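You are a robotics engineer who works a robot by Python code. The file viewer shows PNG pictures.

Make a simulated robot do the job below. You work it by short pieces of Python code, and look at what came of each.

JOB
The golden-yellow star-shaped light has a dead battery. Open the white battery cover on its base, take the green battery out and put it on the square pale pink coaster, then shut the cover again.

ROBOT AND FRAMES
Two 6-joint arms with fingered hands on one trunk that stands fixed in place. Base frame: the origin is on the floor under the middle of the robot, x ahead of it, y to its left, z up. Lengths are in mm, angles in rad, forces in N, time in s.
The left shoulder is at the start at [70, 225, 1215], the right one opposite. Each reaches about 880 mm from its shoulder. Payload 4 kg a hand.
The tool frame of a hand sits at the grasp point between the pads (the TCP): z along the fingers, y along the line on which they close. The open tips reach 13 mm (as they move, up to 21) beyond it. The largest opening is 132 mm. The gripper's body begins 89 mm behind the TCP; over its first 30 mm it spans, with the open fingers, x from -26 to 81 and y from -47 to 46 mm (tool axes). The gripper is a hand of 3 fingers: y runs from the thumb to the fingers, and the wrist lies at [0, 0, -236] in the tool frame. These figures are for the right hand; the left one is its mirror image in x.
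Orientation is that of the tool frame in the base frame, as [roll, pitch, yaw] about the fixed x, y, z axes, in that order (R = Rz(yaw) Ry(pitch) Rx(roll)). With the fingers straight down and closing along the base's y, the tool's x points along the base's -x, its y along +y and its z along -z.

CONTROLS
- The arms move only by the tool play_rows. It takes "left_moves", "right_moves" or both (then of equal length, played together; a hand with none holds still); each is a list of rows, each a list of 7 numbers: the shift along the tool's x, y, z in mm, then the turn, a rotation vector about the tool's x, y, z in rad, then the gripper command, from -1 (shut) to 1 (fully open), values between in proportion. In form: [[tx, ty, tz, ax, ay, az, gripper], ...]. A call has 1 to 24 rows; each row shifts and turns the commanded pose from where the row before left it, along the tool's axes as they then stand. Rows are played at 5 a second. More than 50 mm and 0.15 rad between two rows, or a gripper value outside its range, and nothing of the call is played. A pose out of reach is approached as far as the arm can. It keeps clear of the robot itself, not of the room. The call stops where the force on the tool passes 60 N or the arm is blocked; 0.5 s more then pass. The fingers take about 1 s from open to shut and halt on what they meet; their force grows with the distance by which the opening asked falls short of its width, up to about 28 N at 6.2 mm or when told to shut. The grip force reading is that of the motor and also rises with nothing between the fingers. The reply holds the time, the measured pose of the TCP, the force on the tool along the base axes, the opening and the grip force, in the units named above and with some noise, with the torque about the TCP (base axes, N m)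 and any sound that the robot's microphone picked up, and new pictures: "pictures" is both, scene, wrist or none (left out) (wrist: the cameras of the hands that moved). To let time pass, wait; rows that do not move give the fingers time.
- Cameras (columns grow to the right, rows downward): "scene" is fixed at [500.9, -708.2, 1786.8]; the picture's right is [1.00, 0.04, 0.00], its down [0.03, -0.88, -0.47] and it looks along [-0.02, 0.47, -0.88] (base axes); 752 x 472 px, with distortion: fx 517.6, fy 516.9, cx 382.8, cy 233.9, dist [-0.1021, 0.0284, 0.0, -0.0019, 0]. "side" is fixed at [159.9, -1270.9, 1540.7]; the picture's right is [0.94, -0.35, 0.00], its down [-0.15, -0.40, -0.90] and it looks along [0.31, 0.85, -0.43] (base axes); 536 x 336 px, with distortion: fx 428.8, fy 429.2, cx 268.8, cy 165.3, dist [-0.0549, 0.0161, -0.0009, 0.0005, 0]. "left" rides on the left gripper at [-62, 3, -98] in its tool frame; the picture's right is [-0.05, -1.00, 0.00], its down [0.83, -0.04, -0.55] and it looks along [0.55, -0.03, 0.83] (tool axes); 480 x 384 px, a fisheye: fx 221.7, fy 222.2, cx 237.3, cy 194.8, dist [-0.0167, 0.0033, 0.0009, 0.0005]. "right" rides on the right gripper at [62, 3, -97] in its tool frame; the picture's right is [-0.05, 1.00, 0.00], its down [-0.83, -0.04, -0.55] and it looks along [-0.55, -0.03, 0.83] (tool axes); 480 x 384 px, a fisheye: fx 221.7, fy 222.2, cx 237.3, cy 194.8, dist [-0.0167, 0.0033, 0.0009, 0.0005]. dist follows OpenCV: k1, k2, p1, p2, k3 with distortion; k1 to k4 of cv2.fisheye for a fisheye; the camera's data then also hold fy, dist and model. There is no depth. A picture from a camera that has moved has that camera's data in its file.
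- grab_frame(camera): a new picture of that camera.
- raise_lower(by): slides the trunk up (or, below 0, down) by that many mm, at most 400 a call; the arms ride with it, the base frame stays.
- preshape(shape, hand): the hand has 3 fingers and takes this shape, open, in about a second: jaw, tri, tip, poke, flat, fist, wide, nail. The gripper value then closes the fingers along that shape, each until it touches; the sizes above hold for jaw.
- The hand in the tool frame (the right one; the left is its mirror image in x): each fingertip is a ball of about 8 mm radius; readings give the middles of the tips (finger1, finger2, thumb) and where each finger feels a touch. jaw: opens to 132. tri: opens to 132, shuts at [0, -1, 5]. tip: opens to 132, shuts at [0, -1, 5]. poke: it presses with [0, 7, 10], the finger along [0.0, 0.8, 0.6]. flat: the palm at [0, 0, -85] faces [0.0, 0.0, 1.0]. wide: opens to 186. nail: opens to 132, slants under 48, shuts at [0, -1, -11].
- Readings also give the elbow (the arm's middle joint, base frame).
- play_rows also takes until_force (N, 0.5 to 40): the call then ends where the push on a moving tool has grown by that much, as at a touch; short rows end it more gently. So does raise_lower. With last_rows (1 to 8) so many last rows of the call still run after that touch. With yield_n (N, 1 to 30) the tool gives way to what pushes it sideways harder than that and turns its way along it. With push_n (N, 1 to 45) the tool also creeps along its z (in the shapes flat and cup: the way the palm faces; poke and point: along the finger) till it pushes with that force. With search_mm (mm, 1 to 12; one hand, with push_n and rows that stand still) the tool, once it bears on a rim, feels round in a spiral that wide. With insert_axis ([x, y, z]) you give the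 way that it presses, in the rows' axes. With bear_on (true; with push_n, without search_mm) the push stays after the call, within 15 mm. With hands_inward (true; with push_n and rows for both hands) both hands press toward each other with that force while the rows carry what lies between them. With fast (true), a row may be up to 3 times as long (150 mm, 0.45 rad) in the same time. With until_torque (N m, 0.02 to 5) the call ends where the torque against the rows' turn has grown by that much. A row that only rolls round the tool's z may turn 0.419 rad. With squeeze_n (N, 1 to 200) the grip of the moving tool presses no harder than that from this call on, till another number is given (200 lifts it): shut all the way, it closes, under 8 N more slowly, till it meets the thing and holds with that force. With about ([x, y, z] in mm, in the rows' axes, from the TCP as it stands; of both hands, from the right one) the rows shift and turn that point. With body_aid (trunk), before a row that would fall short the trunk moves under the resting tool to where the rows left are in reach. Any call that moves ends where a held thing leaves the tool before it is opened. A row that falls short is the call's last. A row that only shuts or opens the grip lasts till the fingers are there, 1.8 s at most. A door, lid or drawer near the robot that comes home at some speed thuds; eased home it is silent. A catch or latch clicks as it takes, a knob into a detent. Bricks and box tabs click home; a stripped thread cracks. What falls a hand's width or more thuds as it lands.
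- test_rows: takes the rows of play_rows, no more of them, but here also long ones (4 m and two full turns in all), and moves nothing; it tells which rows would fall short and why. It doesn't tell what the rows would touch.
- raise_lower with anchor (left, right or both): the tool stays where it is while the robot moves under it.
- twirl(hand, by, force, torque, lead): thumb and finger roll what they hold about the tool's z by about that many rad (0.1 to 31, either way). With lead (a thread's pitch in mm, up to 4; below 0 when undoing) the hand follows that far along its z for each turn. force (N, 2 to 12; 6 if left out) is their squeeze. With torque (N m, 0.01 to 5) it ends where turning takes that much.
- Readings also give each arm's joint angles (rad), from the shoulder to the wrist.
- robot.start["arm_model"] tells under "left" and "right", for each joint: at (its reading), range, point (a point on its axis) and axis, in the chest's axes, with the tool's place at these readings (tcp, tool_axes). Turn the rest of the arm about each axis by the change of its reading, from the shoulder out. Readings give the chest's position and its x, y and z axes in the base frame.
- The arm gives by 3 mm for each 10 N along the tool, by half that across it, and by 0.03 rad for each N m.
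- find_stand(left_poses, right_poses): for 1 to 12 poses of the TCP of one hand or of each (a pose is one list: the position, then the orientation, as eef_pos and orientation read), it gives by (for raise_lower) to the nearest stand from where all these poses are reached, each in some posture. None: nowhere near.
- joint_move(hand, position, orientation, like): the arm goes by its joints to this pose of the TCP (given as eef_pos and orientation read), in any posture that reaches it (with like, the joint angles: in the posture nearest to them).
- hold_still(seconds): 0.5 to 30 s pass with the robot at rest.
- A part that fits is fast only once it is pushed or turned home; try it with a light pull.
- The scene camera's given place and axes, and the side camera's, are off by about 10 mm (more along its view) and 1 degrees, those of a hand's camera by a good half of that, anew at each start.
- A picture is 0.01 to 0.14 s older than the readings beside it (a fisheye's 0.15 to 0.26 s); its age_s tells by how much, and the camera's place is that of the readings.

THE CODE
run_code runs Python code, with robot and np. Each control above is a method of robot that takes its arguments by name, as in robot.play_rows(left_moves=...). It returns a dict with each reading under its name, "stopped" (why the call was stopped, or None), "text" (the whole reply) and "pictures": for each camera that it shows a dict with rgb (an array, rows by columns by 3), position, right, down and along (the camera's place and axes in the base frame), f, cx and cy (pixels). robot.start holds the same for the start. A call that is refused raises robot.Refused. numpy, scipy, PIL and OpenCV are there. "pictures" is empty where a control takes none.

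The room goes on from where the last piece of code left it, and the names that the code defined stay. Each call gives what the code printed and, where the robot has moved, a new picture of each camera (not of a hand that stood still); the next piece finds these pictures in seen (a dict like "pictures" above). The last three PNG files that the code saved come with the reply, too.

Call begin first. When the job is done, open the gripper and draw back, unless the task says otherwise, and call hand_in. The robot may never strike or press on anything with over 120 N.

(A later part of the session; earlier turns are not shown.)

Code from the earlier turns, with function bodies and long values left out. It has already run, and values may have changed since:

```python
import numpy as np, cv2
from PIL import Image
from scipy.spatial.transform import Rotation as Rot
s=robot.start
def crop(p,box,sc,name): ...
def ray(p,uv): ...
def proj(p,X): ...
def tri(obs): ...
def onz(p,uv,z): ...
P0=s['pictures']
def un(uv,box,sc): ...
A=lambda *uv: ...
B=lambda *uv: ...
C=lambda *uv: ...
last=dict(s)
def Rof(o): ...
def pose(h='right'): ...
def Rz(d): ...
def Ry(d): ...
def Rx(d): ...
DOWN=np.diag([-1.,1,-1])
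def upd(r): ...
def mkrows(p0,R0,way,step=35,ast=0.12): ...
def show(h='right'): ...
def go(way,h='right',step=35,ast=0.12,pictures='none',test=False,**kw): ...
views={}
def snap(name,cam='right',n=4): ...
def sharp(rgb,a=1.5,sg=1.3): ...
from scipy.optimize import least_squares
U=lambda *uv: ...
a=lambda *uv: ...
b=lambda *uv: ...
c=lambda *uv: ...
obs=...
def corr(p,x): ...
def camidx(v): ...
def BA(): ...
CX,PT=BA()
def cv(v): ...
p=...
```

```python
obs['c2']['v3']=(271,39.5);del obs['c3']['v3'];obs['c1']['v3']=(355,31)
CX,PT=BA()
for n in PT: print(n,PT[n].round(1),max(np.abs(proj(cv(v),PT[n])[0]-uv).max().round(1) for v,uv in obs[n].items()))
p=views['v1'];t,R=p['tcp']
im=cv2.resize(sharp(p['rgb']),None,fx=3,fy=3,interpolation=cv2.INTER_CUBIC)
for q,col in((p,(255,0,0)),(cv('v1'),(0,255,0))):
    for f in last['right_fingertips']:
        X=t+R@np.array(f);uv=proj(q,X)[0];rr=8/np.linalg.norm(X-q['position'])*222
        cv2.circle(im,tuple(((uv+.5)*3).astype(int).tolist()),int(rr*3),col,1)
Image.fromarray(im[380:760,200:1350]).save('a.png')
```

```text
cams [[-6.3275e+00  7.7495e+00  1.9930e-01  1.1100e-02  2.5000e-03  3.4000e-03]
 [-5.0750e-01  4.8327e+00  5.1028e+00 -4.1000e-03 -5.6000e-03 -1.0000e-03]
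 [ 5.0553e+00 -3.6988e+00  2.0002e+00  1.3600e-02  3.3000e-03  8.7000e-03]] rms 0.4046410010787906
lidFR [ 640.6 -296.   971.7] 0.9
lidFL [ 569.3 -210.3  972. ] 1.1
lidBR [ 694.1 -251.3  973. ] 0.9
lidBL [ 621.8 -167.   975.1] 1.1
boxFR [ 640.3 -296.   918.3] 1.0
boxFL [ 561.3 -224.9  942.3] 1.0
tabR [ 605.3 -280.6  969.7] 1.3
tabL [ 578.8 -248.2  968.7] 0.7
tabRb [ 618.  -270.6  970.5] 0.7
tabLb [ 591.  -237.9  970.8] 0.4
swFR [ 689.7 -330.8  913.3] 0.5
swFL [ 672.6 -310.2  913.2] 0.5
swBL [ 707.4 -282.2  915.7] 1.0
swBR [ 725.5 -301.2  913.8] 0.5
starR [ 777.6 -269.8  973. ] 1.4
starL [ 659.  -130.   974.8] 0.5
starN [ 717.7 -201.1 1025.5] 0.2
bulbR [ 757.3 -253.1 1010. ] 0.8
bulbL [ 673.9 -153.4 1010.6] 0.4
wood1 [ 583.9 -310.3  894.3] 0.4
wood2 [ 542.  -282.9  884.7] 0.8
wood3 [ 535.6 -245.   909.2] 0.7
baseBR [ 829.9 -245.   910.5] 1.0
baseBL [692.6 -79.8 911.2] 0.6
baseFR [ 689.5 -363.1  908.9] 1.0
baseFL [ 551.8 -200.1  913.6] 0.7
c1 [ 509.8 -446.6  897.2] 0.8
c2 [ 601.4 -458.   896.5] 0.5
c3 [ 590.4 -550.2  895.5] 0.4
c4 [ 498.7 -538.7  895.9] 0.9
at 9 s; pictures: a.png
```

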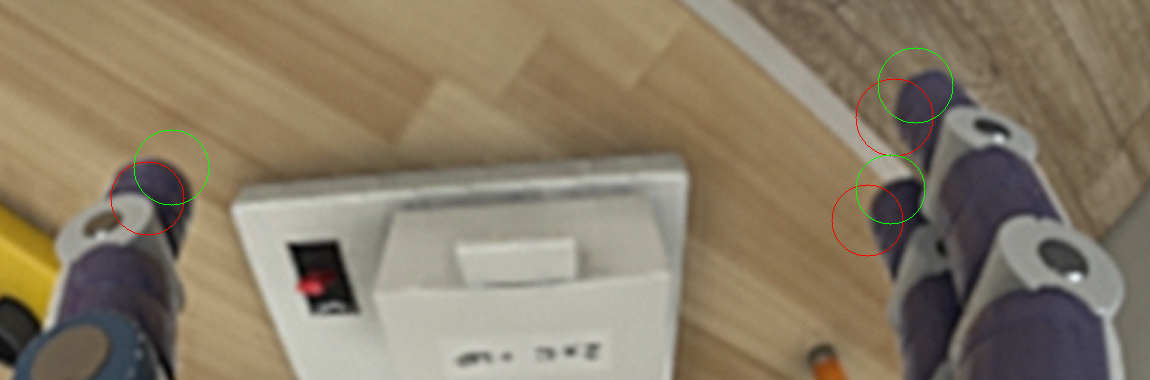

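```python
p=views['v1']
m=np.mean([views[v]['rgb'].astype(float) for v in('v1','v2','v3')],0).astype(np.uint8)
w=np.hstack([cv2.resize(sharp(views[v]['rgb'])[170:220,95:145],None,fx=8,fy=8,interpolation=cv2.INTER_CUBIC) for v in('v0','v1','v3')])
w2=np.hstack([cv2.resize(sharp(views[v]['rgb'])[145:220,350:400],None,fx=8,fy=8,interpolation=cv2.INTER_CUBIC) for v in('v0','v1','v3')])
Image.fromarray(np.vstack([w,w2])).save('a.png')
print(last['right_fingertips'])
```

```text
[[11.3, 73.7, 5.0], [-12.6, 73.5, 4.8], [0.7, -75.1, 4.2]]
at 9 s; pictures: a.png
```

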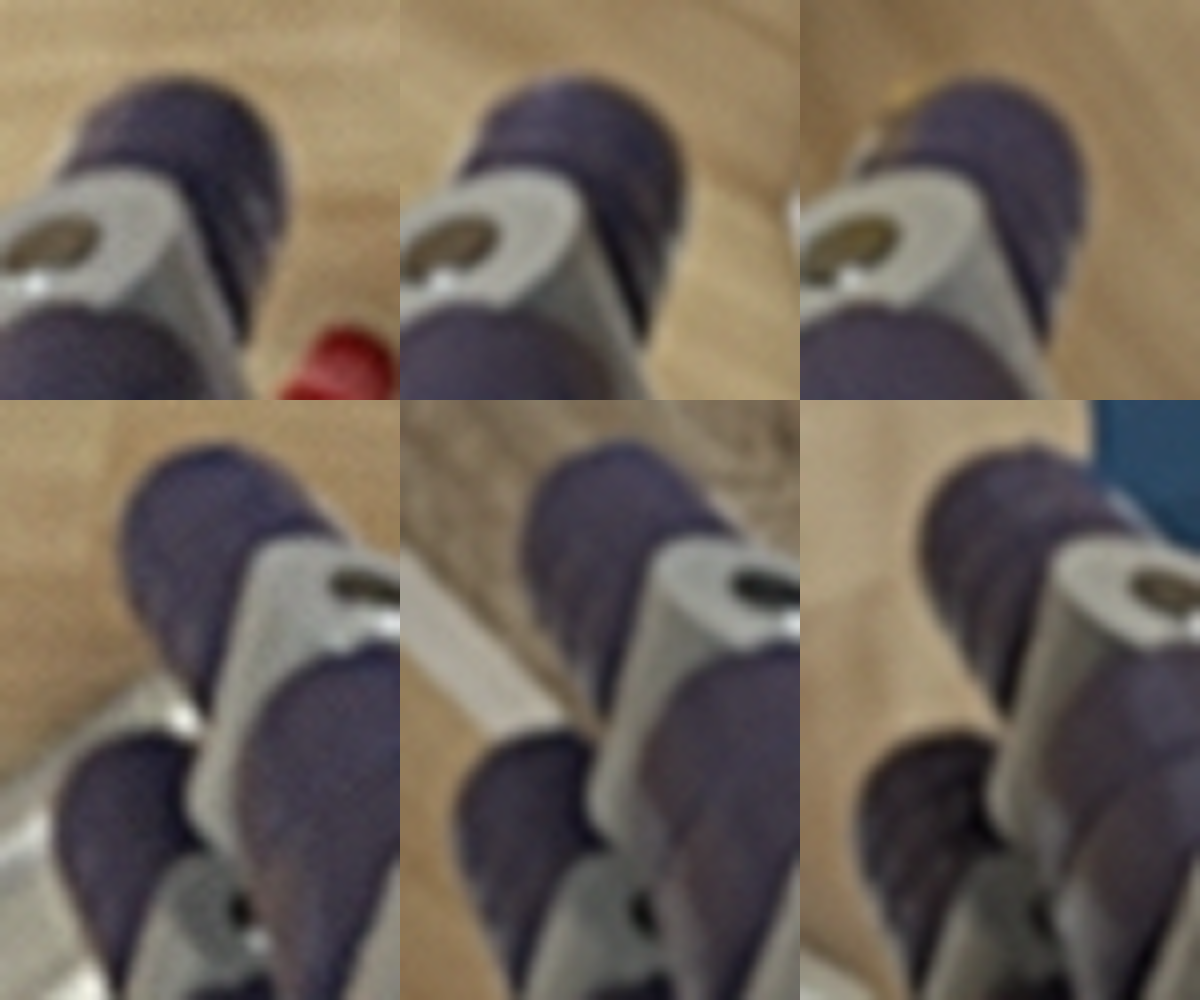

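```python
p=views['v1'];t,R=p['tcp']
NOM=dict(p);NOM['position']=np.array([62.,3,-97])
for k in('right','down','along'): NOM[k]=R.T@p[k]
FT=[(np.array([11.3,73.7,5.0]),(376.6,163.0)),(np.array([-12.6,73.5,4.8]),(367.9,198.0)),(np.array([.7,-75.1,4.2]),(116.7,193.2))]
def viatcp(p):
    t,R=p['tcp'];q=dict(p);q['position']=t+R@NOM['position']
    for k in('right','down','along'): q[k]=R@NOM[k]
    return q
def BA(mode,per=1.0):
    names=list(obs);hv=[v for v in views if camidx(v)==0 and any(v in o for o in obs.values())]
    V={v:(viatcp(views[v]) if (mode=='tcp' and v in hv) else views[v]) for v in hv+['scene','side']}
    X0=np.array([tri([(V[v],uv) for v,uv in obs[n].items()])[0] for n in names]);nv=6*len(hv)
    def cams(x):
        cs={v:corr(V[v],x[6*camidx(v):6*camidx(v)+6]) for v in V}
        for i,v in enumerate(hv): cs[v]=corr(cs[v],x[18+6*i:24+6*i])
        return cs
    def res(x):
        cs=cams(x);X=x[18+nv:].reshape(-1,3);r=[]
        for i,n in enumerate(names):
            for v,uv in obs[n].items(): r+=list((proj(cs[v],X[i])[0]-uv)/0.5)
        q=corr(NOM,x[:6])
        for f,uv in FT: r+=list((proj(q,f)[0]-uv)/1.0)
        r+=list(x[0:3]/5)+list(x[3:6]/0.01)
        for k in(6,12): r+=list(x[k:k+3]/10)+list(x[k+3:k+6]/0.017)
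        r+=list(x[18:18+nv]/np.tile([per]*3+[per*0.003]*3,len(hv)))
        return np.array(r)
    sol=least_squares(res,np.r_[np.zeros(18+nv),X0.ravel()],x_scale=np.r_[[1,1,1,.003,.003,.003]*(3+len(hv)),np.ones(X0.size)])
    np.set_printoptions(suppress=True,linewidth=150)
    print(mode,'cams\n',sol.x[:18+nv].reshape(-1,6).round(4),'cost',sol.cost)
    print([ (proj(corr(NOM,sol.x[:6]),f)[0]-uv).round(1) for f,uv in FT])
    return sol.x[:18].reshape(3,6),dict(zip(names,sol.x[18+nv:].reshape(-1,3))),cams(sol.x)
for mode in('cam','tcp'):
    CX,PT,CS=BA(mode)
    for n in ('lidFR','lidFL','lidBR','lidBL','tabR','tabL','swFR','c1','c3','starR'): print(n,PT[n].round(1))
```

```text
cam cams
 [[-3.6418  0.6217  5.5764  0.0083 -0.0074  0.0048]
 [-7.6773  6.3649  7.3503 -0.007  -0.0003  0.0016]
 [-1.4686  0.8648 -3.8826  0.0106  0.0072  0.0093]
 [ 0.9535  0.4155 -0.1876  0.0021  0.0009 -0.0003]
 [-0.6928 -0.0236  0.6655 -0.0008  0.0013 -0.0019]
 [ 0.2407 -0.2707 -0.4766 -0.0015 -0.0011  0.0002]
 [-0.1312  0.1699  0.0782  0.0006 -0.0009 -0.0001]] cost 63.95432914325343
[array([0.2, 0.1]), array([-0.6,  0.9]), array([-0.1, -1.1])]
lidFR [ 639.1 -296.6  962.5]
lidFL [ 567.8 -210.   962. ]
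lidBR [ 693.4 -251.7  963.8]
lidBL [ 621.  -166.3  965.4]
tabR [ 603.7 -281.1  960.3]
tabL [ 577.2 -248.1  958.7]
swFR [ 688.9 -332.2  904. ]
c1 [ 507.2 -447.6  887. ]
c3 [ 587.7 -552.6  886.5]
starR [ 778.2 -270.4  963.2]
tcp cams
 [[-3.8775  0.3434  5.603   0.0061 -0.0061  0.0066]
 [-8.0392  7.5832  3.7207 -0.0061  0.0024  0.0003]
 [-0.8588  3.7008 -8.8982  0.0126  0.0083  0.0073]
 [ 0.2574  0.746  -0.2188  0.0012 -0.0004 -0.0019]
 [-0.6161 -0.7062  0.6177 -0.0007  0.0011 -0.0015]
 [ 0.5144  0.1661 -0.1577 -0.0011 -0.0004  0.0015]
 [ 0.048   0.2179 -0.052   0.0006 -0.0004  0.0008]] cost 63.61817063537267
[array([ 0.3, -0. ]), array([-0.5,  0.7]), array([-0.1, -0.8])]
lidFR [ 642.2 -296.2  961.3]
lidFL [ 570.5 -209.1  960.9]
lidBR [ 696.8 -251.   962.9]
lidBL [ 623.9 -165.1  964.5]
tabR [ 606.6 -280.7  959.1]
tabL [ 579.9 -247.4  957.5]
swFR [ 692.4 -331.9  902.5]
c1 [ 509.7 -448.   884.7]
c3 [ 590.6 -553.5  884.4]
starR [ 782.1 -269.8  962.5]
at 9 s; pictures: none, as the robot has not moved
```

```python
O=(PT['lidFR']+PT['lidFL'])/2;O[2]=0
d=(PT['lidFL']-PT['lidFR'])+(PT['lidBL']-PT['lidBR'])+(PT['starL']-PT['starR'])+(PT['baseBL']-PT['baseBR']);YAW=np.degrees(np.arctan2(-d[0],d[1]));print(O,YAW)
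L=Rz(YAW)
def W(u,v,z): return O+L@np.array([u,v,z],float)
def LF(X): return (L.T@(np.array(X)-O)).round(1)
for n in PT: print(n,LF(PT[n]))
def cc(p): return corr(viatcp(p),CX[0])
print('stem',LF(tri([(CS['scene'],a(580,442)),(CS['v3'],U(577,651)),(CS['side'],b(472,346))])[0]))
print('starArm',LF(tri([(CS['scene'],(613,206)),(CS['side'],(367,122))])[0]),'top',LF(tri([(CS['scene'],(577,82)),(CS['side'],(321,78))])[0]))
print('orange',tri([(CS['scene'],a(238,12)),(CS['v1'],U(990,650)),(CS['v3'],U(966,820))]))
go([(W(-130,-60,1040),L@DOWN,1)])
go([(W(-130,0,1040),L@Rz(-90)@DOWN,1)])
r=upd(robot.preshape(shape='poke',hand='right'));print(r['text'])
```

```text
[ 606.33275724 -252.66973432    0.        ] 39.7577974558167
lidFR [ -0.3 -56.4 961.3]
lidFL [  0.3  56.4 960.9]
lidBR [ 70.6 -56.6 962.9]
lidBL [ 69.5  56.1 964.5]
boxFR [ -0.1 -56.8 907. ]
boxFL [ -9.6  52.3 921.3]
tabR [-17.7 -21.7 959.1]
tabL [-16.9  20.9 957.5]
tabRb [ -1.4 -22.2 960. ]
tabLb [ -0.9  20.8 960. ]
swFR [  15.5 -116.   902.5]
swFL [ 15.7 -88.8 902.2]
swBL [ 60.7 -89.8 905.1]
swBR [  62.6 -116.3  903.3]
starR [ 124.1 -125.6  962.5]
starL [122.6  60.6 964.3]
starN [ 121.9  -32.3 1016.3]
bulbR [ 118.5  -99.  1000.7]
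bulbL [ 118.6   32.9 1000.9]
wood1 [-53.1 -31.1 882.4]
wood2 [-67.9  17.3 872.4]
wood3 [-47.8  51.4 896. ]
baseBR [ 180.5 -141.   900.5]
baseBL [182.6  77.4 899.5]
baseFR [  -5.7 -140.6  897.8]
baseFL [ -6.3  75.6 901.5]
c1 [-199.2  -88.4  884.7]
c2 [-135.8 -156.8  885.2]
c3 [-204.5 -221.2  884.4]
c4 [-267.8 -152.5  884.1]
stem [128.9 -46.8 904.3]
starArm [ 114.1 -187.1 1151.3] top [ 157.1  -30.7 1247.3]
orange (array([603.7, -16.7, 926. ]), [0.5, 0.4, 0.5])
right pos [543.3, -379.9, 1041.5] ori [3.14, 0.001, -2.444] F [0.0, -0.4, -0.2] M [-0.03, -0.01, -0.03] w 131.9 ff 0.1 stopped None
right pos [504.7, -335.1, 1038.0] ori [3.14, -0.003, 2.264] F [-0.4, 0.2, 0.2] M [0.01, 0.01, 0.03] w 131.9 ff 0.1 stopped None
clock: 16.2
left_eef_pos: [545.5, 226.6, 1135.0]
left_orientation: [-3.141, -0.003, -3.14]
left_wrist_force: [-0.4, 0.5, -0.3]
left_moment: [0.03, 0.01, 0.02]
left_width: 131.6
left_finger_force: 0.1
left_shape: jaw
left_fingertips: [[-11.4, 74.6, 5.3], [11.8, 74.5, 4.5], [0.2, -75.4, 4.2]]
left_joint angles: [2.738, 0.0, 0.0, 1.637, 0.0, -1.084, 1.571]
left_elbow: [222.5, 226.2, 1500.2]
right_eef_pos: [504.7, -335.0, 1038.1]
right_orientation: [3.14, -0.003, 2.264]
right_wrist_force: [-0.6, 0.2, 0.0]
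right_moment: [-0.01, 0.0, 0.0]
right_width: 0.2
right_finger_force: 0.0
right_shape: poke
right_fingertips: [[12.2, 16.8, -16.7], [-12.0, 16.1, -16.4], [-0.2, 26.5, -12.6]]
right_joint angles: [2.705, 0.44, 0.0, 1.862, -0.527, -0.857, -0.531]
right_elbow: [222.3, -361.2, 1469.5]
trunk travel left (down, up): [-748.0, 92.0]
chest position: [22.9, -0.0, 1214.8]
chest axes: [[0.9998, 0.0002, -0.0191], [-0.0002, 1.0, 0.0], [0.0191, 0.0, 0.9998]]
at 16 s; pictures: scene, right, side
```

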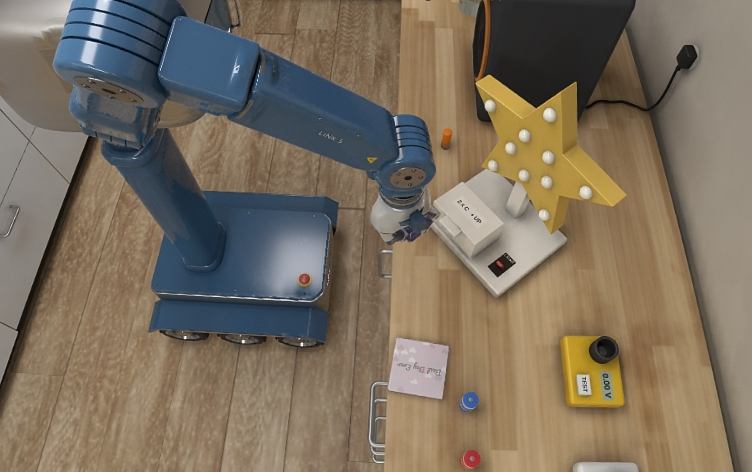

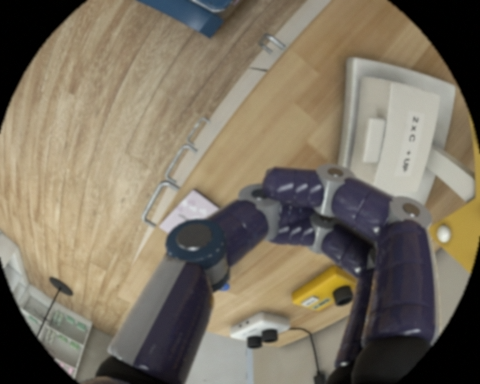

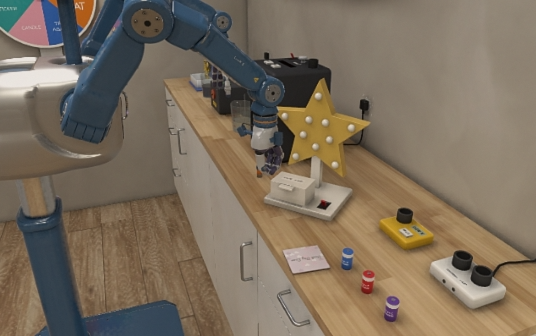

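```python
r=upd(robot.hold_still(seconds=1.0));print(last['right_fingertips']);show()
print([l for l in r['text'].split('\n') if 'right' in l])
p=snap('v4');crop(sharp(p['rgb']),(140,30,480,330),3.3,'a.png')
q=robot.grab_frame(camera='side')['pictures']['side'];crop(q,(220,100,340,220),7,'b.png')
```

```text
[[11.9, 16.6, -20.7], [-12.4, 17.3, -20.1], [0.0, 27.5, -16.3]]
right pos [504.7, -335.0, 1038.1] ori [3.14, -0.003, 2.264] F [0.1, 0.7, -0.8] M [-0.01, 0.02, -0.02] w 0.2 ff 0.0 stopped None
['right_eef_pos: [504.7, -335.0, 1038.1]', 'right_orientation: [3.14, -0.003, 2.264]', 'right_wrist_force: [0.1, 0.7, -0.8]', 'right_mean force: [0.08, 0.15, 0.38]', 'right_moment: [-0.01, 0.02, -0.02]', 'right_width: 0.2', 'right_finger_force: 0.0', 'right_shape: poke', 'right_fingertips: [[11.9, 16.6, -20.7], [-12.4, 17.3, -20.1], [0.0, 27.5, -16.3]]', 'right_joint angles: [2.705, 0.44, 0.0, 1.862, -0.527, -0.857, -0.531]', 'right_elbow: [222.3, -361.2, 1469.5]']
at 18 s; pictures: scene, side, a.png, b.png
```

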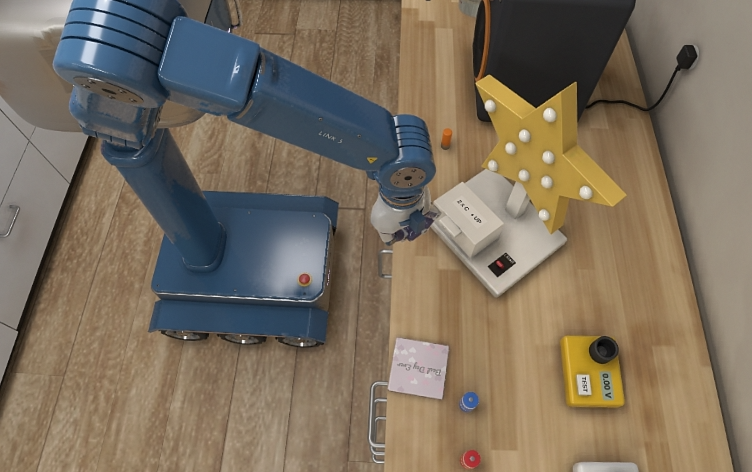

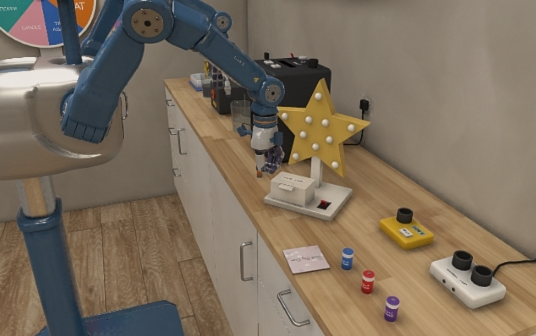

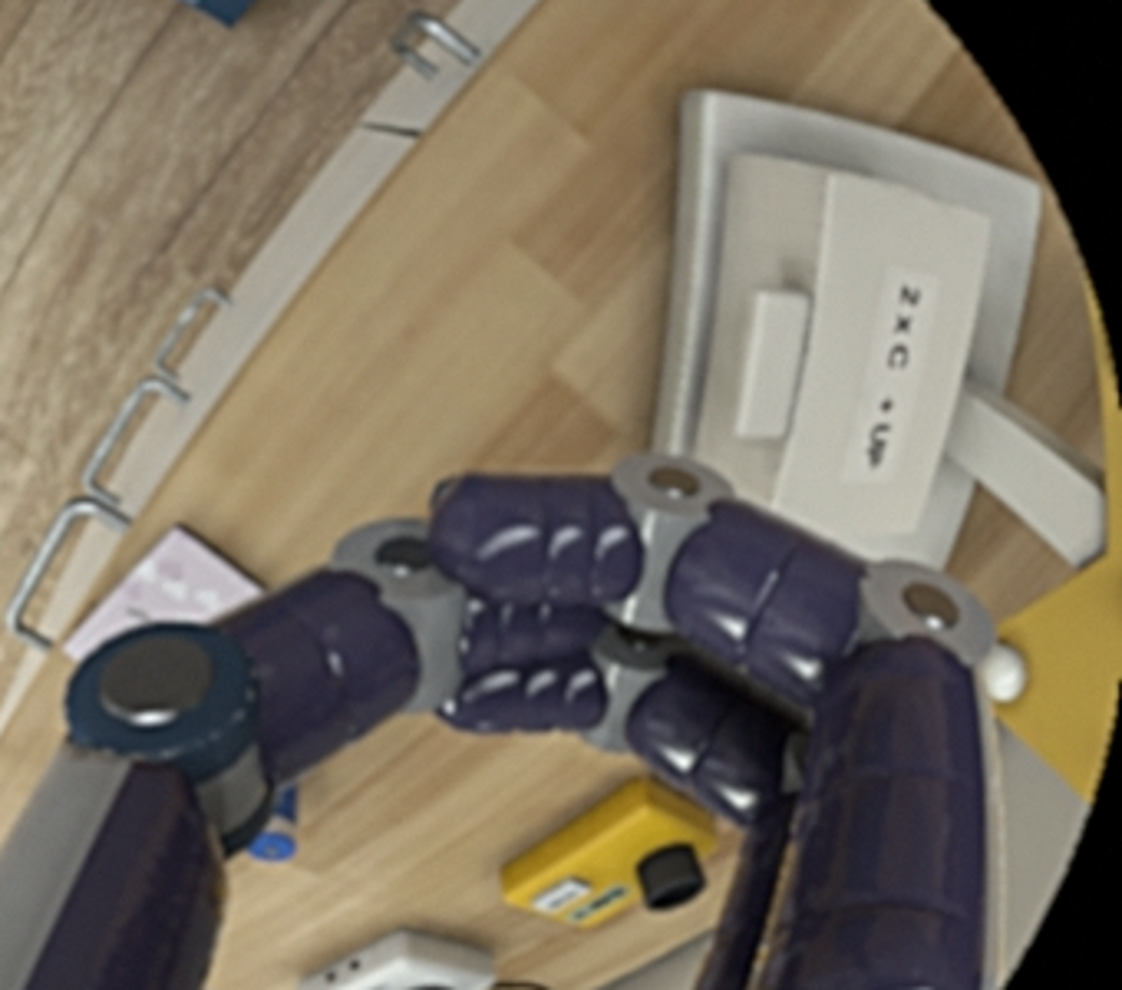

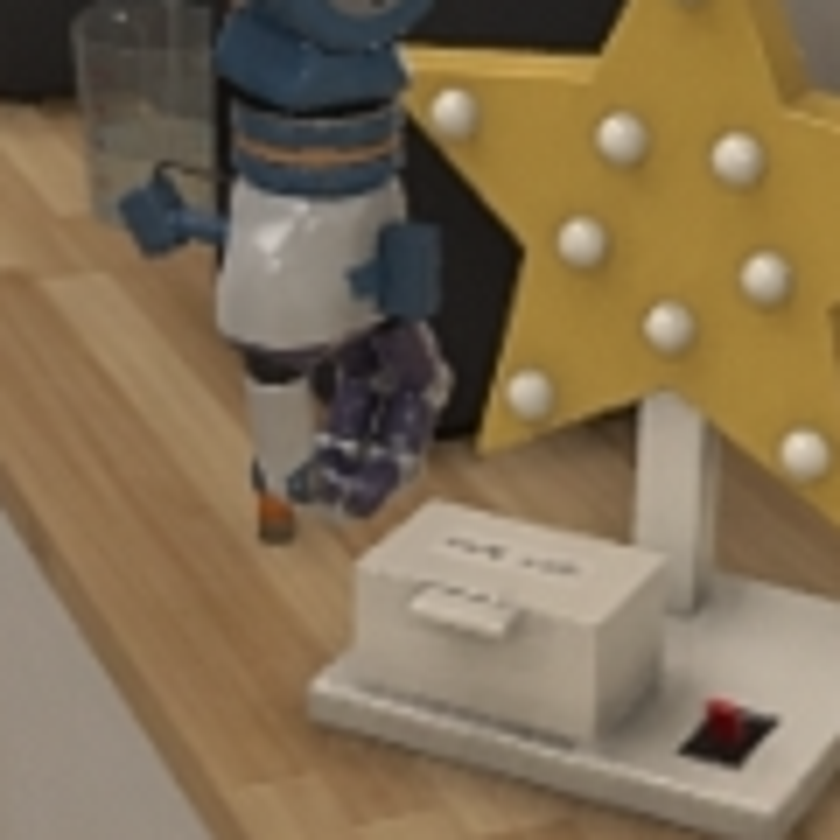

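```python
r=upd(robot.preshape(shape='jaw',hand='right'));print(last['right_fingertips']);show()
r=upd(robot.hold_still(seconds=0.5));print(last['right_fingertips'])
r=upd(robot.preshape(shape='nail',hand='right'));print(last['right_fingertips']);show()
r=upd(robot.play_rows(right_moves=[[0,0,0,0,0,0,-0.5]]*3,pictures='none'));print(last['right_fingertips']);show()
p=snap('t');crop(sharp(p['rgb']),(60,84,460,384),2.5,'a.png')
r=upd(robot.preshape(shape='jaw',hand='right'))
r=upd(robot.play_rows(right_moves=[[0,0,0,0,0,0,-0.9]]*3,pictures='none'));print(last['right_fingertips']);show()
p=snap('v5');crop(sharp(p['rgb']),(60,84,460,384),2.5,'b.png')
q=robot.grab_frame(camera='side')['pictures']['side'];crop(q,(220,100,340,220),7,'c.png')
```

```text
[[11.3, 69.4, 6.1], [-11.9, 69.1, 5.5], [-0.9, -70.4, 6.3]]
right pos [504.7, -335.1, 1038.1] ori [3.14, -0.003, 2.264] F [0.2, -0.8, 0.1] M [0.03, 0.02, -0.02] w 128.7 ff 0.0 stopped None
[[11.8, 74.1, 5.1], [-11.4, 74.3, 5.0], [0.3, -75.2, 3.3]]
[[11.8, 74.1, 5.1], [-11.4, 74.3, 5.0], [0.3, -75.2, 3.3]]
right pos [504.7, -335.1, 1038.1] ori [3.14, -0.003, 2.264] F [-0.3, -0.7, 0.0] M [-0.01, -0.04, 0.01] w 131.4 ff 0.0 stopped None
[[12.3, 24.7, -12.2], [-12.0, 24.5, -10.8], [0.0, -25.3, -11.3]]
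right pos [504.7, -335.1, 1038.1] ori [3.14, -0.003, 2.264] F [-0.9, -0.8, 0.8] M [0.02, -0.03, -0.04] w 31.3 ff 0.0 stopped None
[[11.4, 9.8, 5.5], [-11.9, 10.1, 5.7], [0.1, -11.9, 4.7]]
right pos [504.6, -335.1, 1038.1] ori [3.14, -0.003, 2.264] F [-0.2, 0.5, 0.3] M [0.01, 0.04, 0.03] w 4.8 ff 0.1 stopped None
at 28 s; pictures: scene, right, side, a.png, b.png, c.png
```

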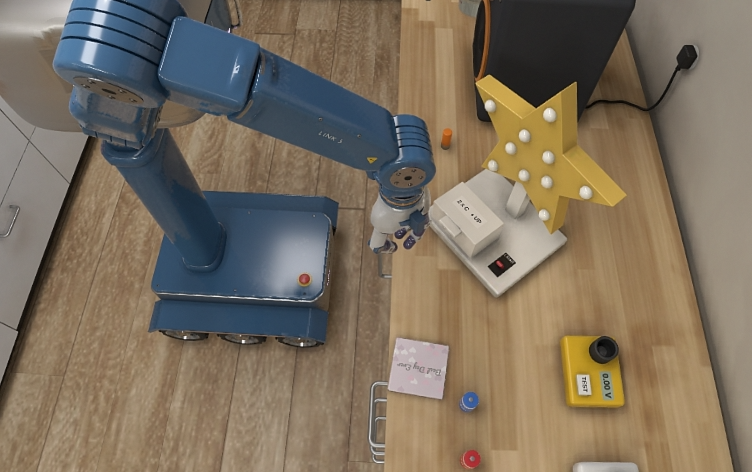

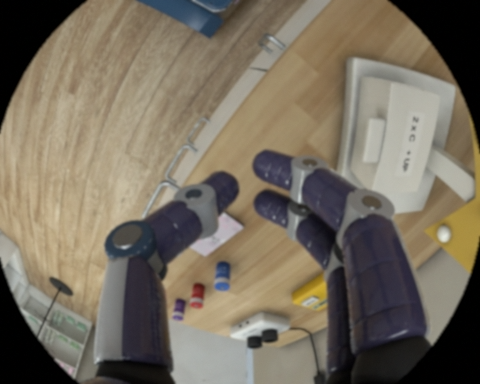

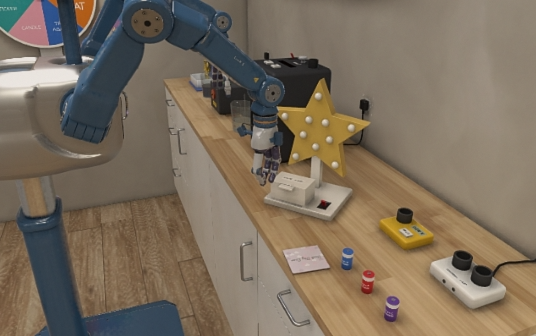

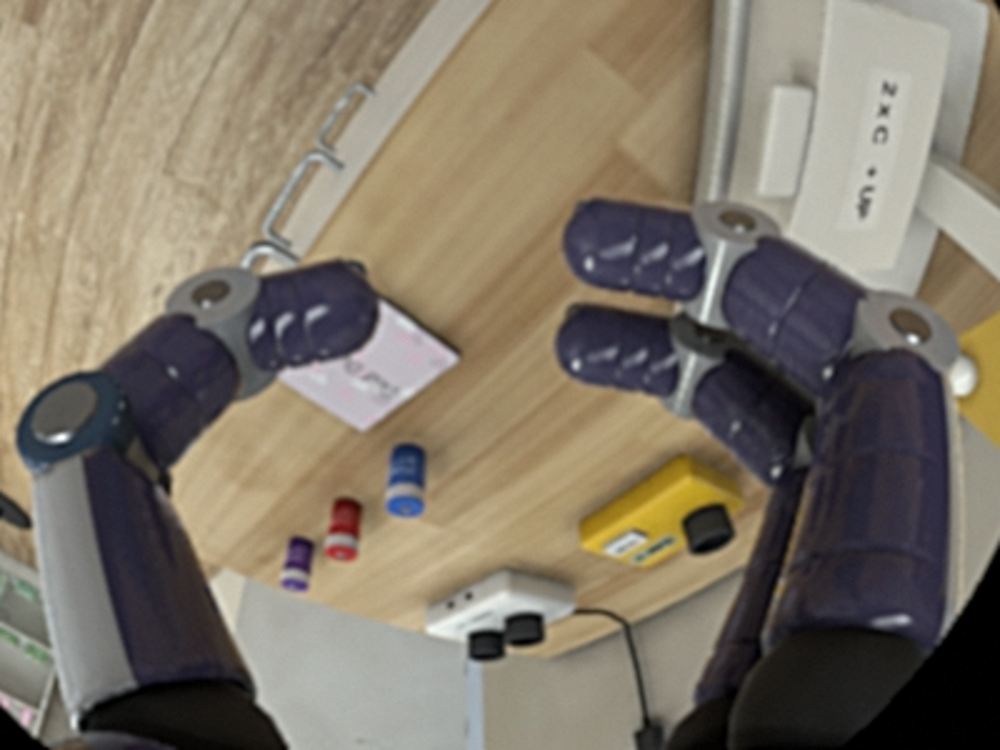

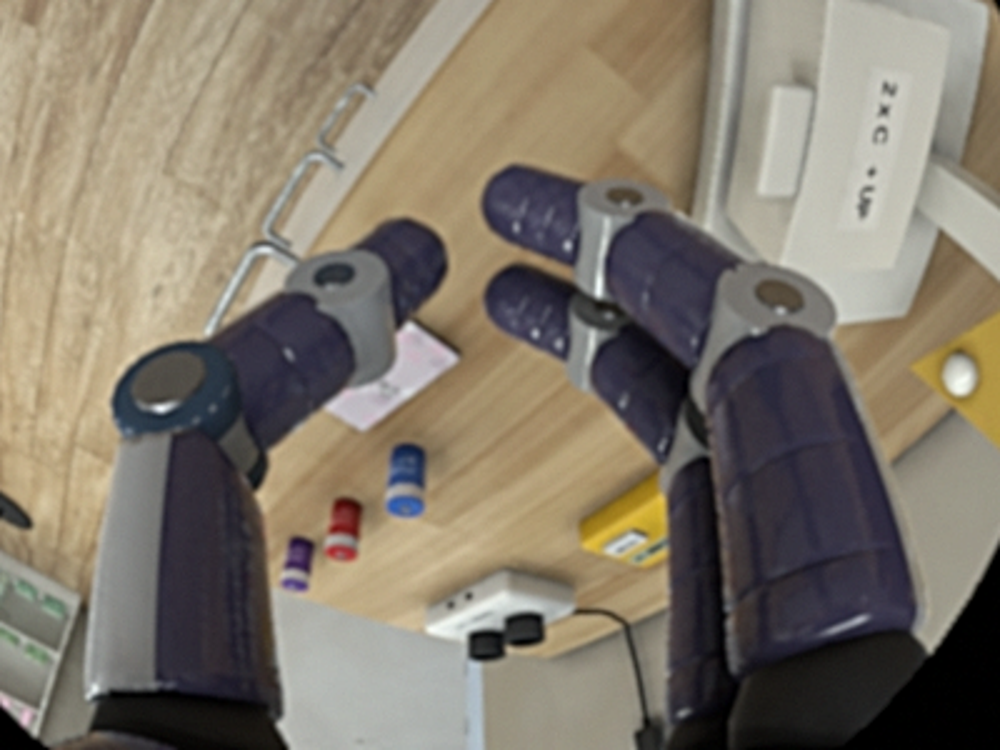

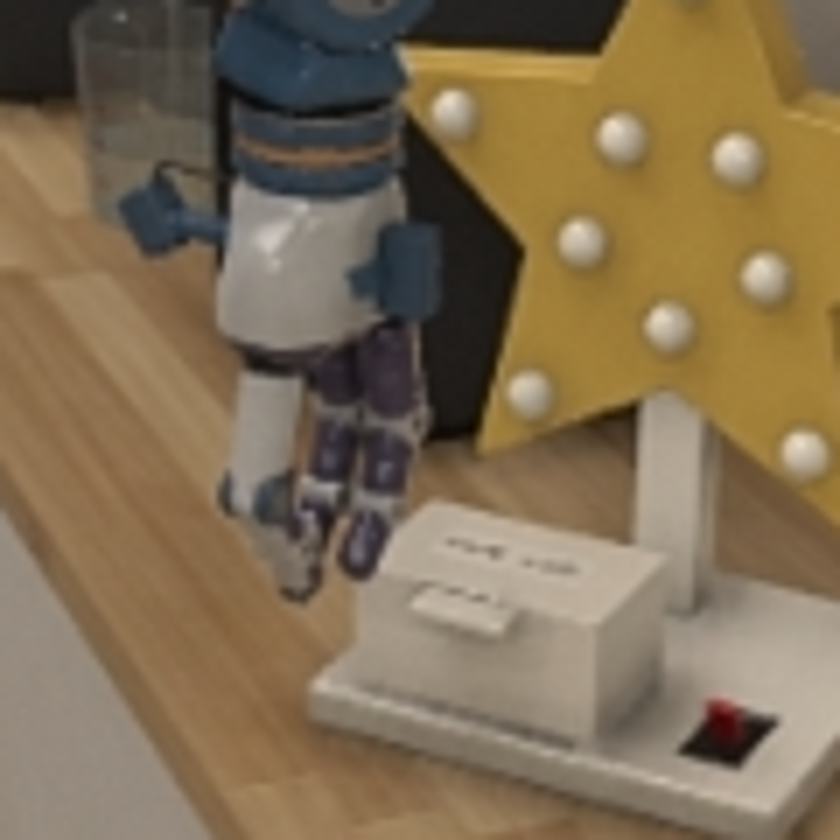

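```python
HC=corr(NOM,CX[0])
def onx(uv,x):
    o,d=ray(HC,uv);return (o+d*(x-o[0])/d[0]).round(1)
T=lambda *uv:un(uv,(60,84),2.5)
print('shut f1 j2,j3,tip',onx(T(779,294),21),onx(T(623,196),21),onx(T(522,204),11.4))
print('shut th j2,j3,tip',onx(T(168,377),12),onx(T(333,274),9),onx(T(408,258),0))
print('nail th',onx(T(65,412),12),onx(T(210,291),9),onx(T(338,303),0))
print('open th',onx((91,247),12),onx((100,201),9),onx((116.7,193.2),0))
print('open f1',onx((421,213),21),onx((398,171),21),onx((376.6,163),11.3))
def RH(al):  # thumb below, z al degrees below level, pointing along u
    a_=np.radians(al);z=np.array([np.cos(a_),0,-np.sin(a_)]);y=np.array([np.sin(a_),0,np.cos(a_)]);return L@np.array([np.cross(y,z),y,z]).T
go([(W(-100,0,1040),RH(0),1)],test=True)
def eul(R): return Rot.from_matrix(R).as_euler('xyz').tolist()
print(robot.find_stand(right_poses=[[*W(u,0,z).tolist(),*eul(RH(0))] for u,z in((-100,1040),(-15,1015),(10,1090),(70,1110))])['text'])
```

```text
shut f1 j2,j3,tip [ 21.   39.1 -42.6] [ 21.   25.4 -13.7] [11.4 11.   4. ]
shut th j2,j3,tip [ 12.  -41.9 -43. ] [  9.  -23.3 -14.2] [  0.  -12.3   4.7]
nail th [ 12.  -56.8 -50.9] [  9.  -45.5 -17.7] [  0.  -24.6 -10.2]
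open th [ 12.  -54.7 -49.9] [  9.  -71.3 -16.7] [  0.  -75.4   4.4]
open f1 [ 21.   56.2 -51. ] [ 21.   65.8 -22.6] [11.3 73.4  4.9]
right hand would fall short: row 7, 8, 9, 10, 11, 12, 13, 14 (row 7: joint 1 at its end (1 is at the shoulder); short by 1.0 mm and 0.105 rad; the last pose is in reach with the trunk moved by 50.0 mm; with body_aid the robot looks for a place from which the rows are in reach)
right fingertips at the last pose, as now bent (base frame): [[527.0, -304.0, 1051.0], [543.0, -322.0, 1051.0], [533.0, -314.0, 1028.0]]
by: None
at 28 s; pictures: scene, side
```

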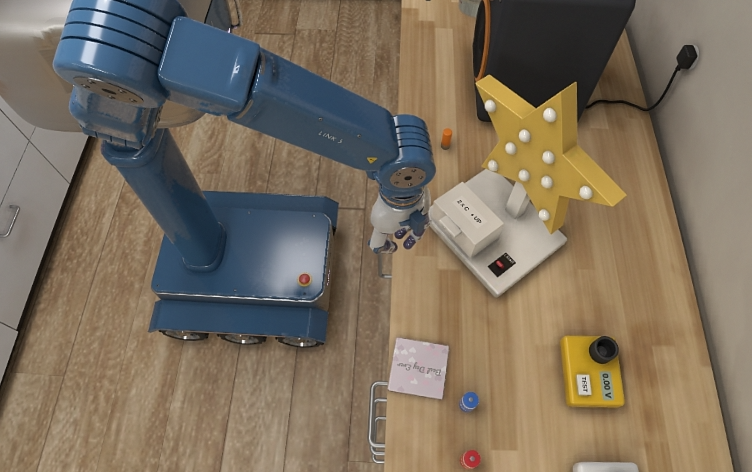

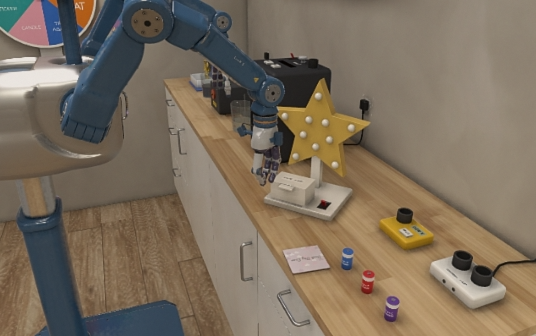

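```python
def tp(R,tip,off): return np.array(tip)-R@np.array(off,float)
for al in (0,10,20,30,40,50,60):
    out=[]
    for (u,z) in ((-60,940),(-10,940),(0,1000),(70,1035)):
        R=RH(al);g=75 if al<15 else 40
        out.append(robot.find_stand(right_poses=[[*tp(R,W(u,0,z),[0,-g,5]).tolist(),*eul(R)]])['text'])
    print(al,out)
```

```text
0 ['by: 0.0', 'by: 0.0', 'by: 0.0', 'by: 0.0']
10 ['by: 0.0', 'by: 0.0', 'by: 0.0', 'by: 0.0']
20 ['by: 0.0', 'by: 0.0', 'by: 0.0', 'by: 0.0']
30 ['by: 0.0', 'by: 0.0', 'by: 0.0', 'by: 0.0']
40 ['by: 0.0', 'by: 0.0', 'by: 0.0', 'by: 0.0']
50 ['by: 0.0', 'by: 0.0', 'by: 0.0', 'by: 0.0']
60 ['by: 0.0', 'by: 0.0', 'by: 0.0', 'by: 0.0']
at 28 s; pictures: scene, side
```

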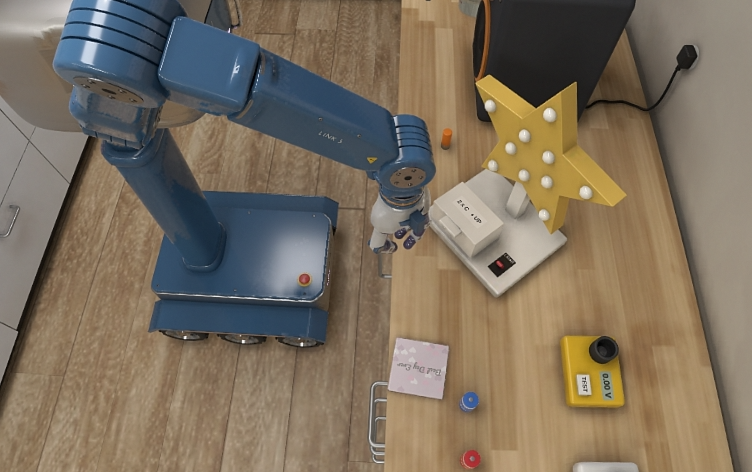

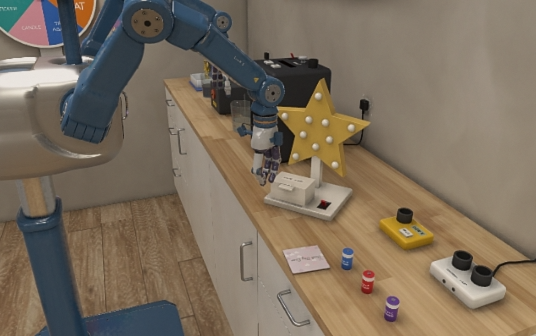

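```python
r=upd(robot.raise_lower(by=70));show();print(last['chest position'])
G=0.1
r=upd(robot.play_rows(right_moves=[[0,0,0,0,0,0,G]]*3,pictures='none'));print(last['right_fingertips']);show()
TH=np.array(last['right_fingertips'][2])
for al in (15,20,30):
    R=RH(al);print(al)
    go([(tp(R,W(-60,0,1000),TH),R,G),(tp(R,W(-60,0,940),TH),R,G),(tp(R,W(-10,0,940),TH),R,G),(tp(R,W(0,0,1000),TH),R,G),(tp(R,W(75,0,1035),TH),R,G)],test=True,step=48,ast=0.14)
```

```text
right pos [504.7, -336.0, 1108.0] ori [-3.141, -0.003, 2.264] F [-0.5, -0.2, 0.2] M [-0.02, 0.03, -0.02] w 5.0 ff 0.1 stopped None
[25.5, -0.2, 1284.6]
[[12.1, 43.9, 5.2], [-12.1, 43.4, 4.6], [-0.1, -46.2, 4.3]]
right pos [504.6, -335.2, 1108.0] ori [-3.141, -0.003, 2.264] F [-0.7, 0.0, -0.4] M [0.02, 0.0, -0.04] w 72.0 ff 0.2 stopped None
15
right hand would fall short: row 8, 9 (row 8: the arm can't take that pose from this posture; short by 8.0 mm and 0.105 rad; another posture of the arm reaches the last pose; with body_aid the robot looks for a place from which the rows are in reach)
right fingertips at the last pose, as now bent (base frame): [[676.0, -180.0, 1122.0], [691.0, -199.0, 1122.0], [665.0, -205.0, 1036.0]]
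20
right hand would fall short: row 11 (row 11: joint 6 at its end (1 is at the shoulder); short by 21.0 mm and 0.017 rad; another posture of the arm reaches the last pose; with body_aid the robot looks for a place from which the rows are in reach)
right fingertips at the last pose, as now bent (base frame): [[681.0, -175.0, 1120.0], [697.0, -194.0, 1120.0], [665.0, -205.0, 1036.0]]
30
every row is in reach
right fingertips at the last pose, as now bent (base frame): [[692.0, -166.0, 1113.0], [707.0, -185.0, 1113.0], [665.0, -205.0, 1036.0]]
at 30 s; pictures: scene, right, left, side
```

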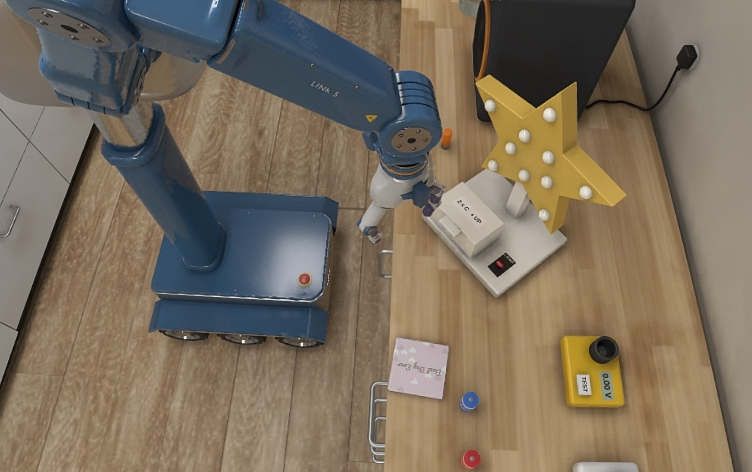

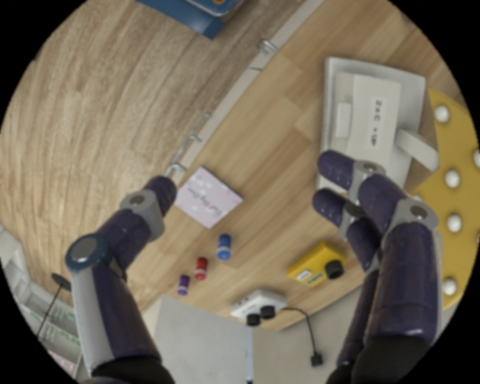

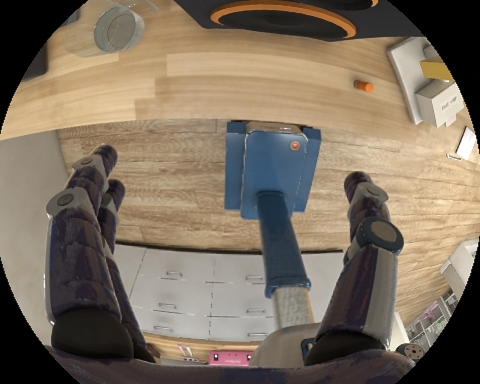

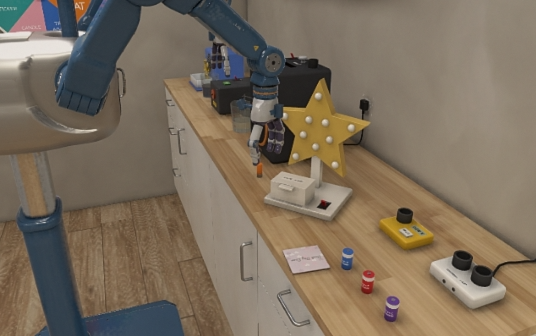

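```python
G=-0.2
r=upd(robot.play_rows(right_moves=[[0,0,0,0,0,0,G]]*2,pictures='none'));print(last['right_fingertips'])
TH=np.array(last['right_fingertips'][2])
def tips():
    t,R=pose();return [LF(t+R@np.array(f)) for f in last['right_fingertips']]
def st():
    show();print('  tips(L)',tips(),'F(L)',(L.T@np.array(last['right_wrist_force'])).round(1),'q',last['right_joint angles'])
R=RH(33)
go([(tp(R,W(-60,0,1010),TH),R,G)],step=30,ast=0.1);st()
go([(tp(R,W(-50,0,940),TH),R,G)],step=20);st()
p=snap('v6');st()
def overlay(p,pts,box,sc,name,cam=None):
    q=cam if cam is not None else cc(p)
    im=Image.fromarray(sharp(p['rgb'])).crop(box);im=np.array(im.resize((int(im.width*sc),int(im.height*sc)),Image.BICUBIC))
    for X in pts:
        uv=proj(q,X)[0];cv2.circle(im,(int((uv[0]-box[0]+.5)*sc),int((uv[1]-box[1]+.5)*sc)),3,(255,0,0),-1)
    Image.fromarray(im).save(name)
overlay(p,[PT[n] for n in('lidFR','lidFL','lidBR','lidBL','tabR','tabL','tabRb','tabLb','boxFR','baseFL')],(60,0,400,300),3.3,'a.png')
```

```text
[[11.6, 34.0, 5.5], [-12.7, 33.6, 5.2], [0.5, -35.0, 3.7]]
right pos [573.3, -279.1, 1041.2] ori [2.148, 0.003, 2.262] F [-0.2, 0.1, -0.4] M [0.01, 0.03, 0.01] w 52.2 ff 0.0 stopped None
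right pos [573.3, -279.1, 1041.2] ori [2.148, 0.003, 2.262] F [-0.2, 0.1, -0.4] M [0.01, 0.03, 0.01] w 52.2 ff 0.0 stopped None
  tips(L) [array([ -19.1,   12.4, 1066.7]), array([ -19.6,  -11.9, 1066.6]), array([ -58.3,    1.3, 1009.8])] F(L) [-0.1  0.2 -0.4] q [2.52, 1.045, 0.0, 2.03, 1.297, -0.232, -2.805]
right pos [579.7, -276.6, 973.0] ori [2.146, -0.003, 2.268] F [-0.6, -0.3, 0.5] M [-0.02, 0.01, 0.0] w 52.2 ff 0.0 stopped None
right pos [579.7, -276.6, 973.0] ori [2.146, -0.003, 2.268] F [-0.6, -0.3, 0.5] M [-0.02, 0.01, 0.0] w 52.2 ff 0.0 stopped None
  tips(L) [array([-12.7,  10.2, 998.6]), array([-13.1, -14.1, 998.3]), array([-51.7,  -0.8, 941.6])] F(L) [-0.7  0.2  0.5] q [2.201, 0.813, 0.0, 1.908, 1.639, -0.555, -3.051]
right pos [579.7, -276.8, 973.1] ori [2.148, -0.003, 2.269] F [0.1, 0.1, 0.0] M [0.01, 0.0, 0.01] w 52.2 ff 0.0 stopped None
  tips(L) [array([-12.8,  10.1, 998.6]), array([-13.2, -14.2, 998.4]), array([-51.9,  -1. , 941.8])] F(L) [0.1 0.  0. ] q [2.203, 0.813, 0.0, 1.908, 1.639, -0.553, -3.051]
at 36 s; pictures: scene, right, side, a.png
```

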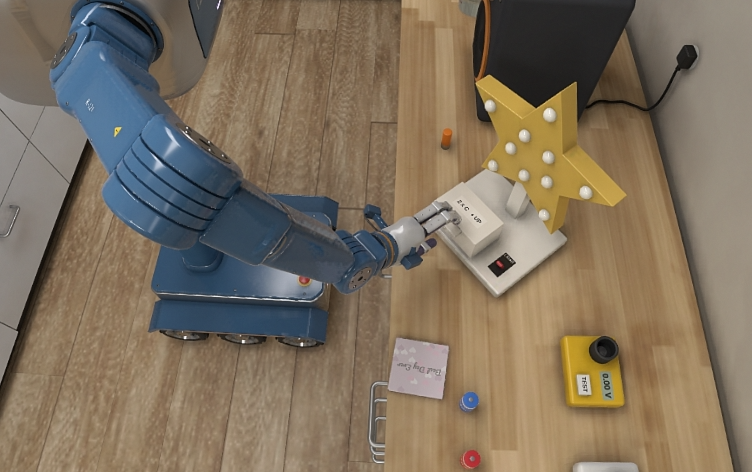

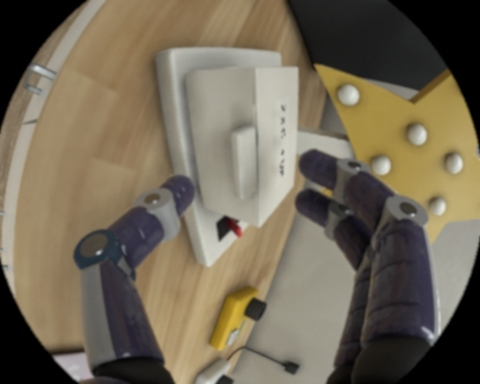

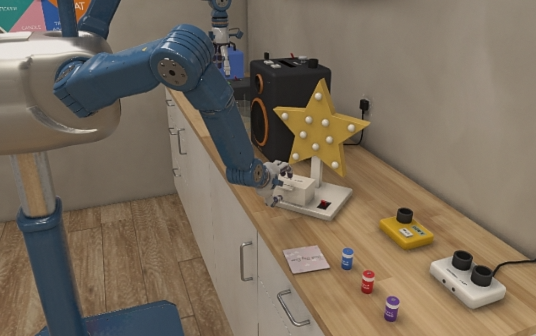

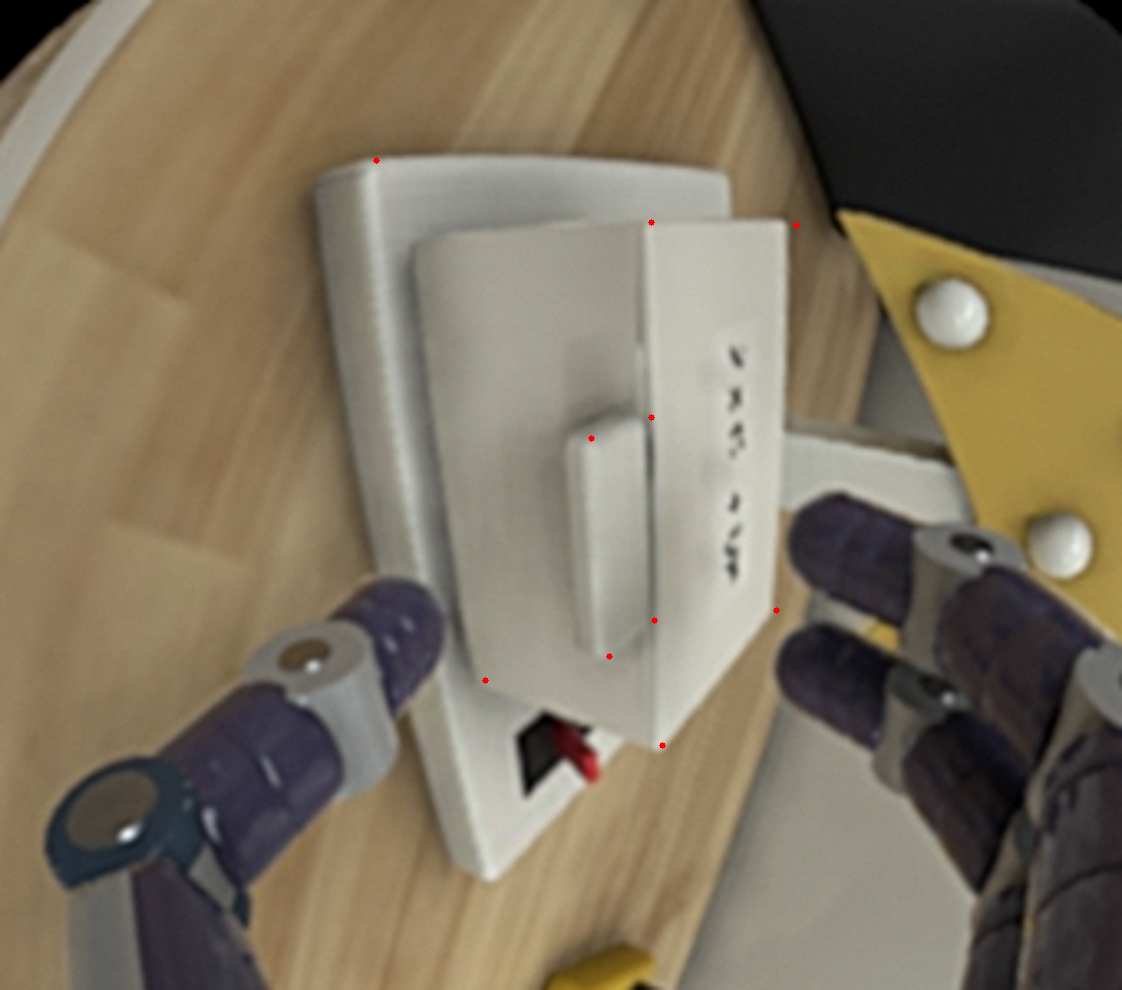

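```python
r=upd(robot.play_rows(right_moves=[[0,0,0,0,0,0,G]],pictures='none'));print([l for l in r['text'].split('\n') if 'allow' in l])
for ro in (-12,12):
    R=RH(35)@Rz(ro);print(ro)
    go([(tp(R,W(-50,0,940),TH),R,G),(tp(R,W(-10,0,940),TH),R,G),(tp(R,W(0,0,1000),TH),R,G),(tp(R,W(60,0,1030),TH),R,G)],test=True,step=20)
```

```text
["right joints allow a turn about the tool's z of: [5.934, 0.0]"]
-12
right hand would fall short: row 1, 2 (row 1: joint 6 at its end (1 is at the shoulder); short by 3.0 mm and 0.052 rad; another posture of the arm reaches the last pose; with body_aid the robot looks for a place from which the rows are in reach)
right fingertips at the last pose, as now bent (base frame): [[667.0, -171.0, 1081.0], [684.0, -187.0, 1086.0], [654.0, -215.0, 1029.0]]
12
every row is in reach
right fingertips at the last pose, as now bent (base frame): [[687.0, -191.0, 1086.0], [699.0, -211.0, 1082.0], [654.0, -215.0, 1029.0]]
at 37 s; pictures: scene, side
```

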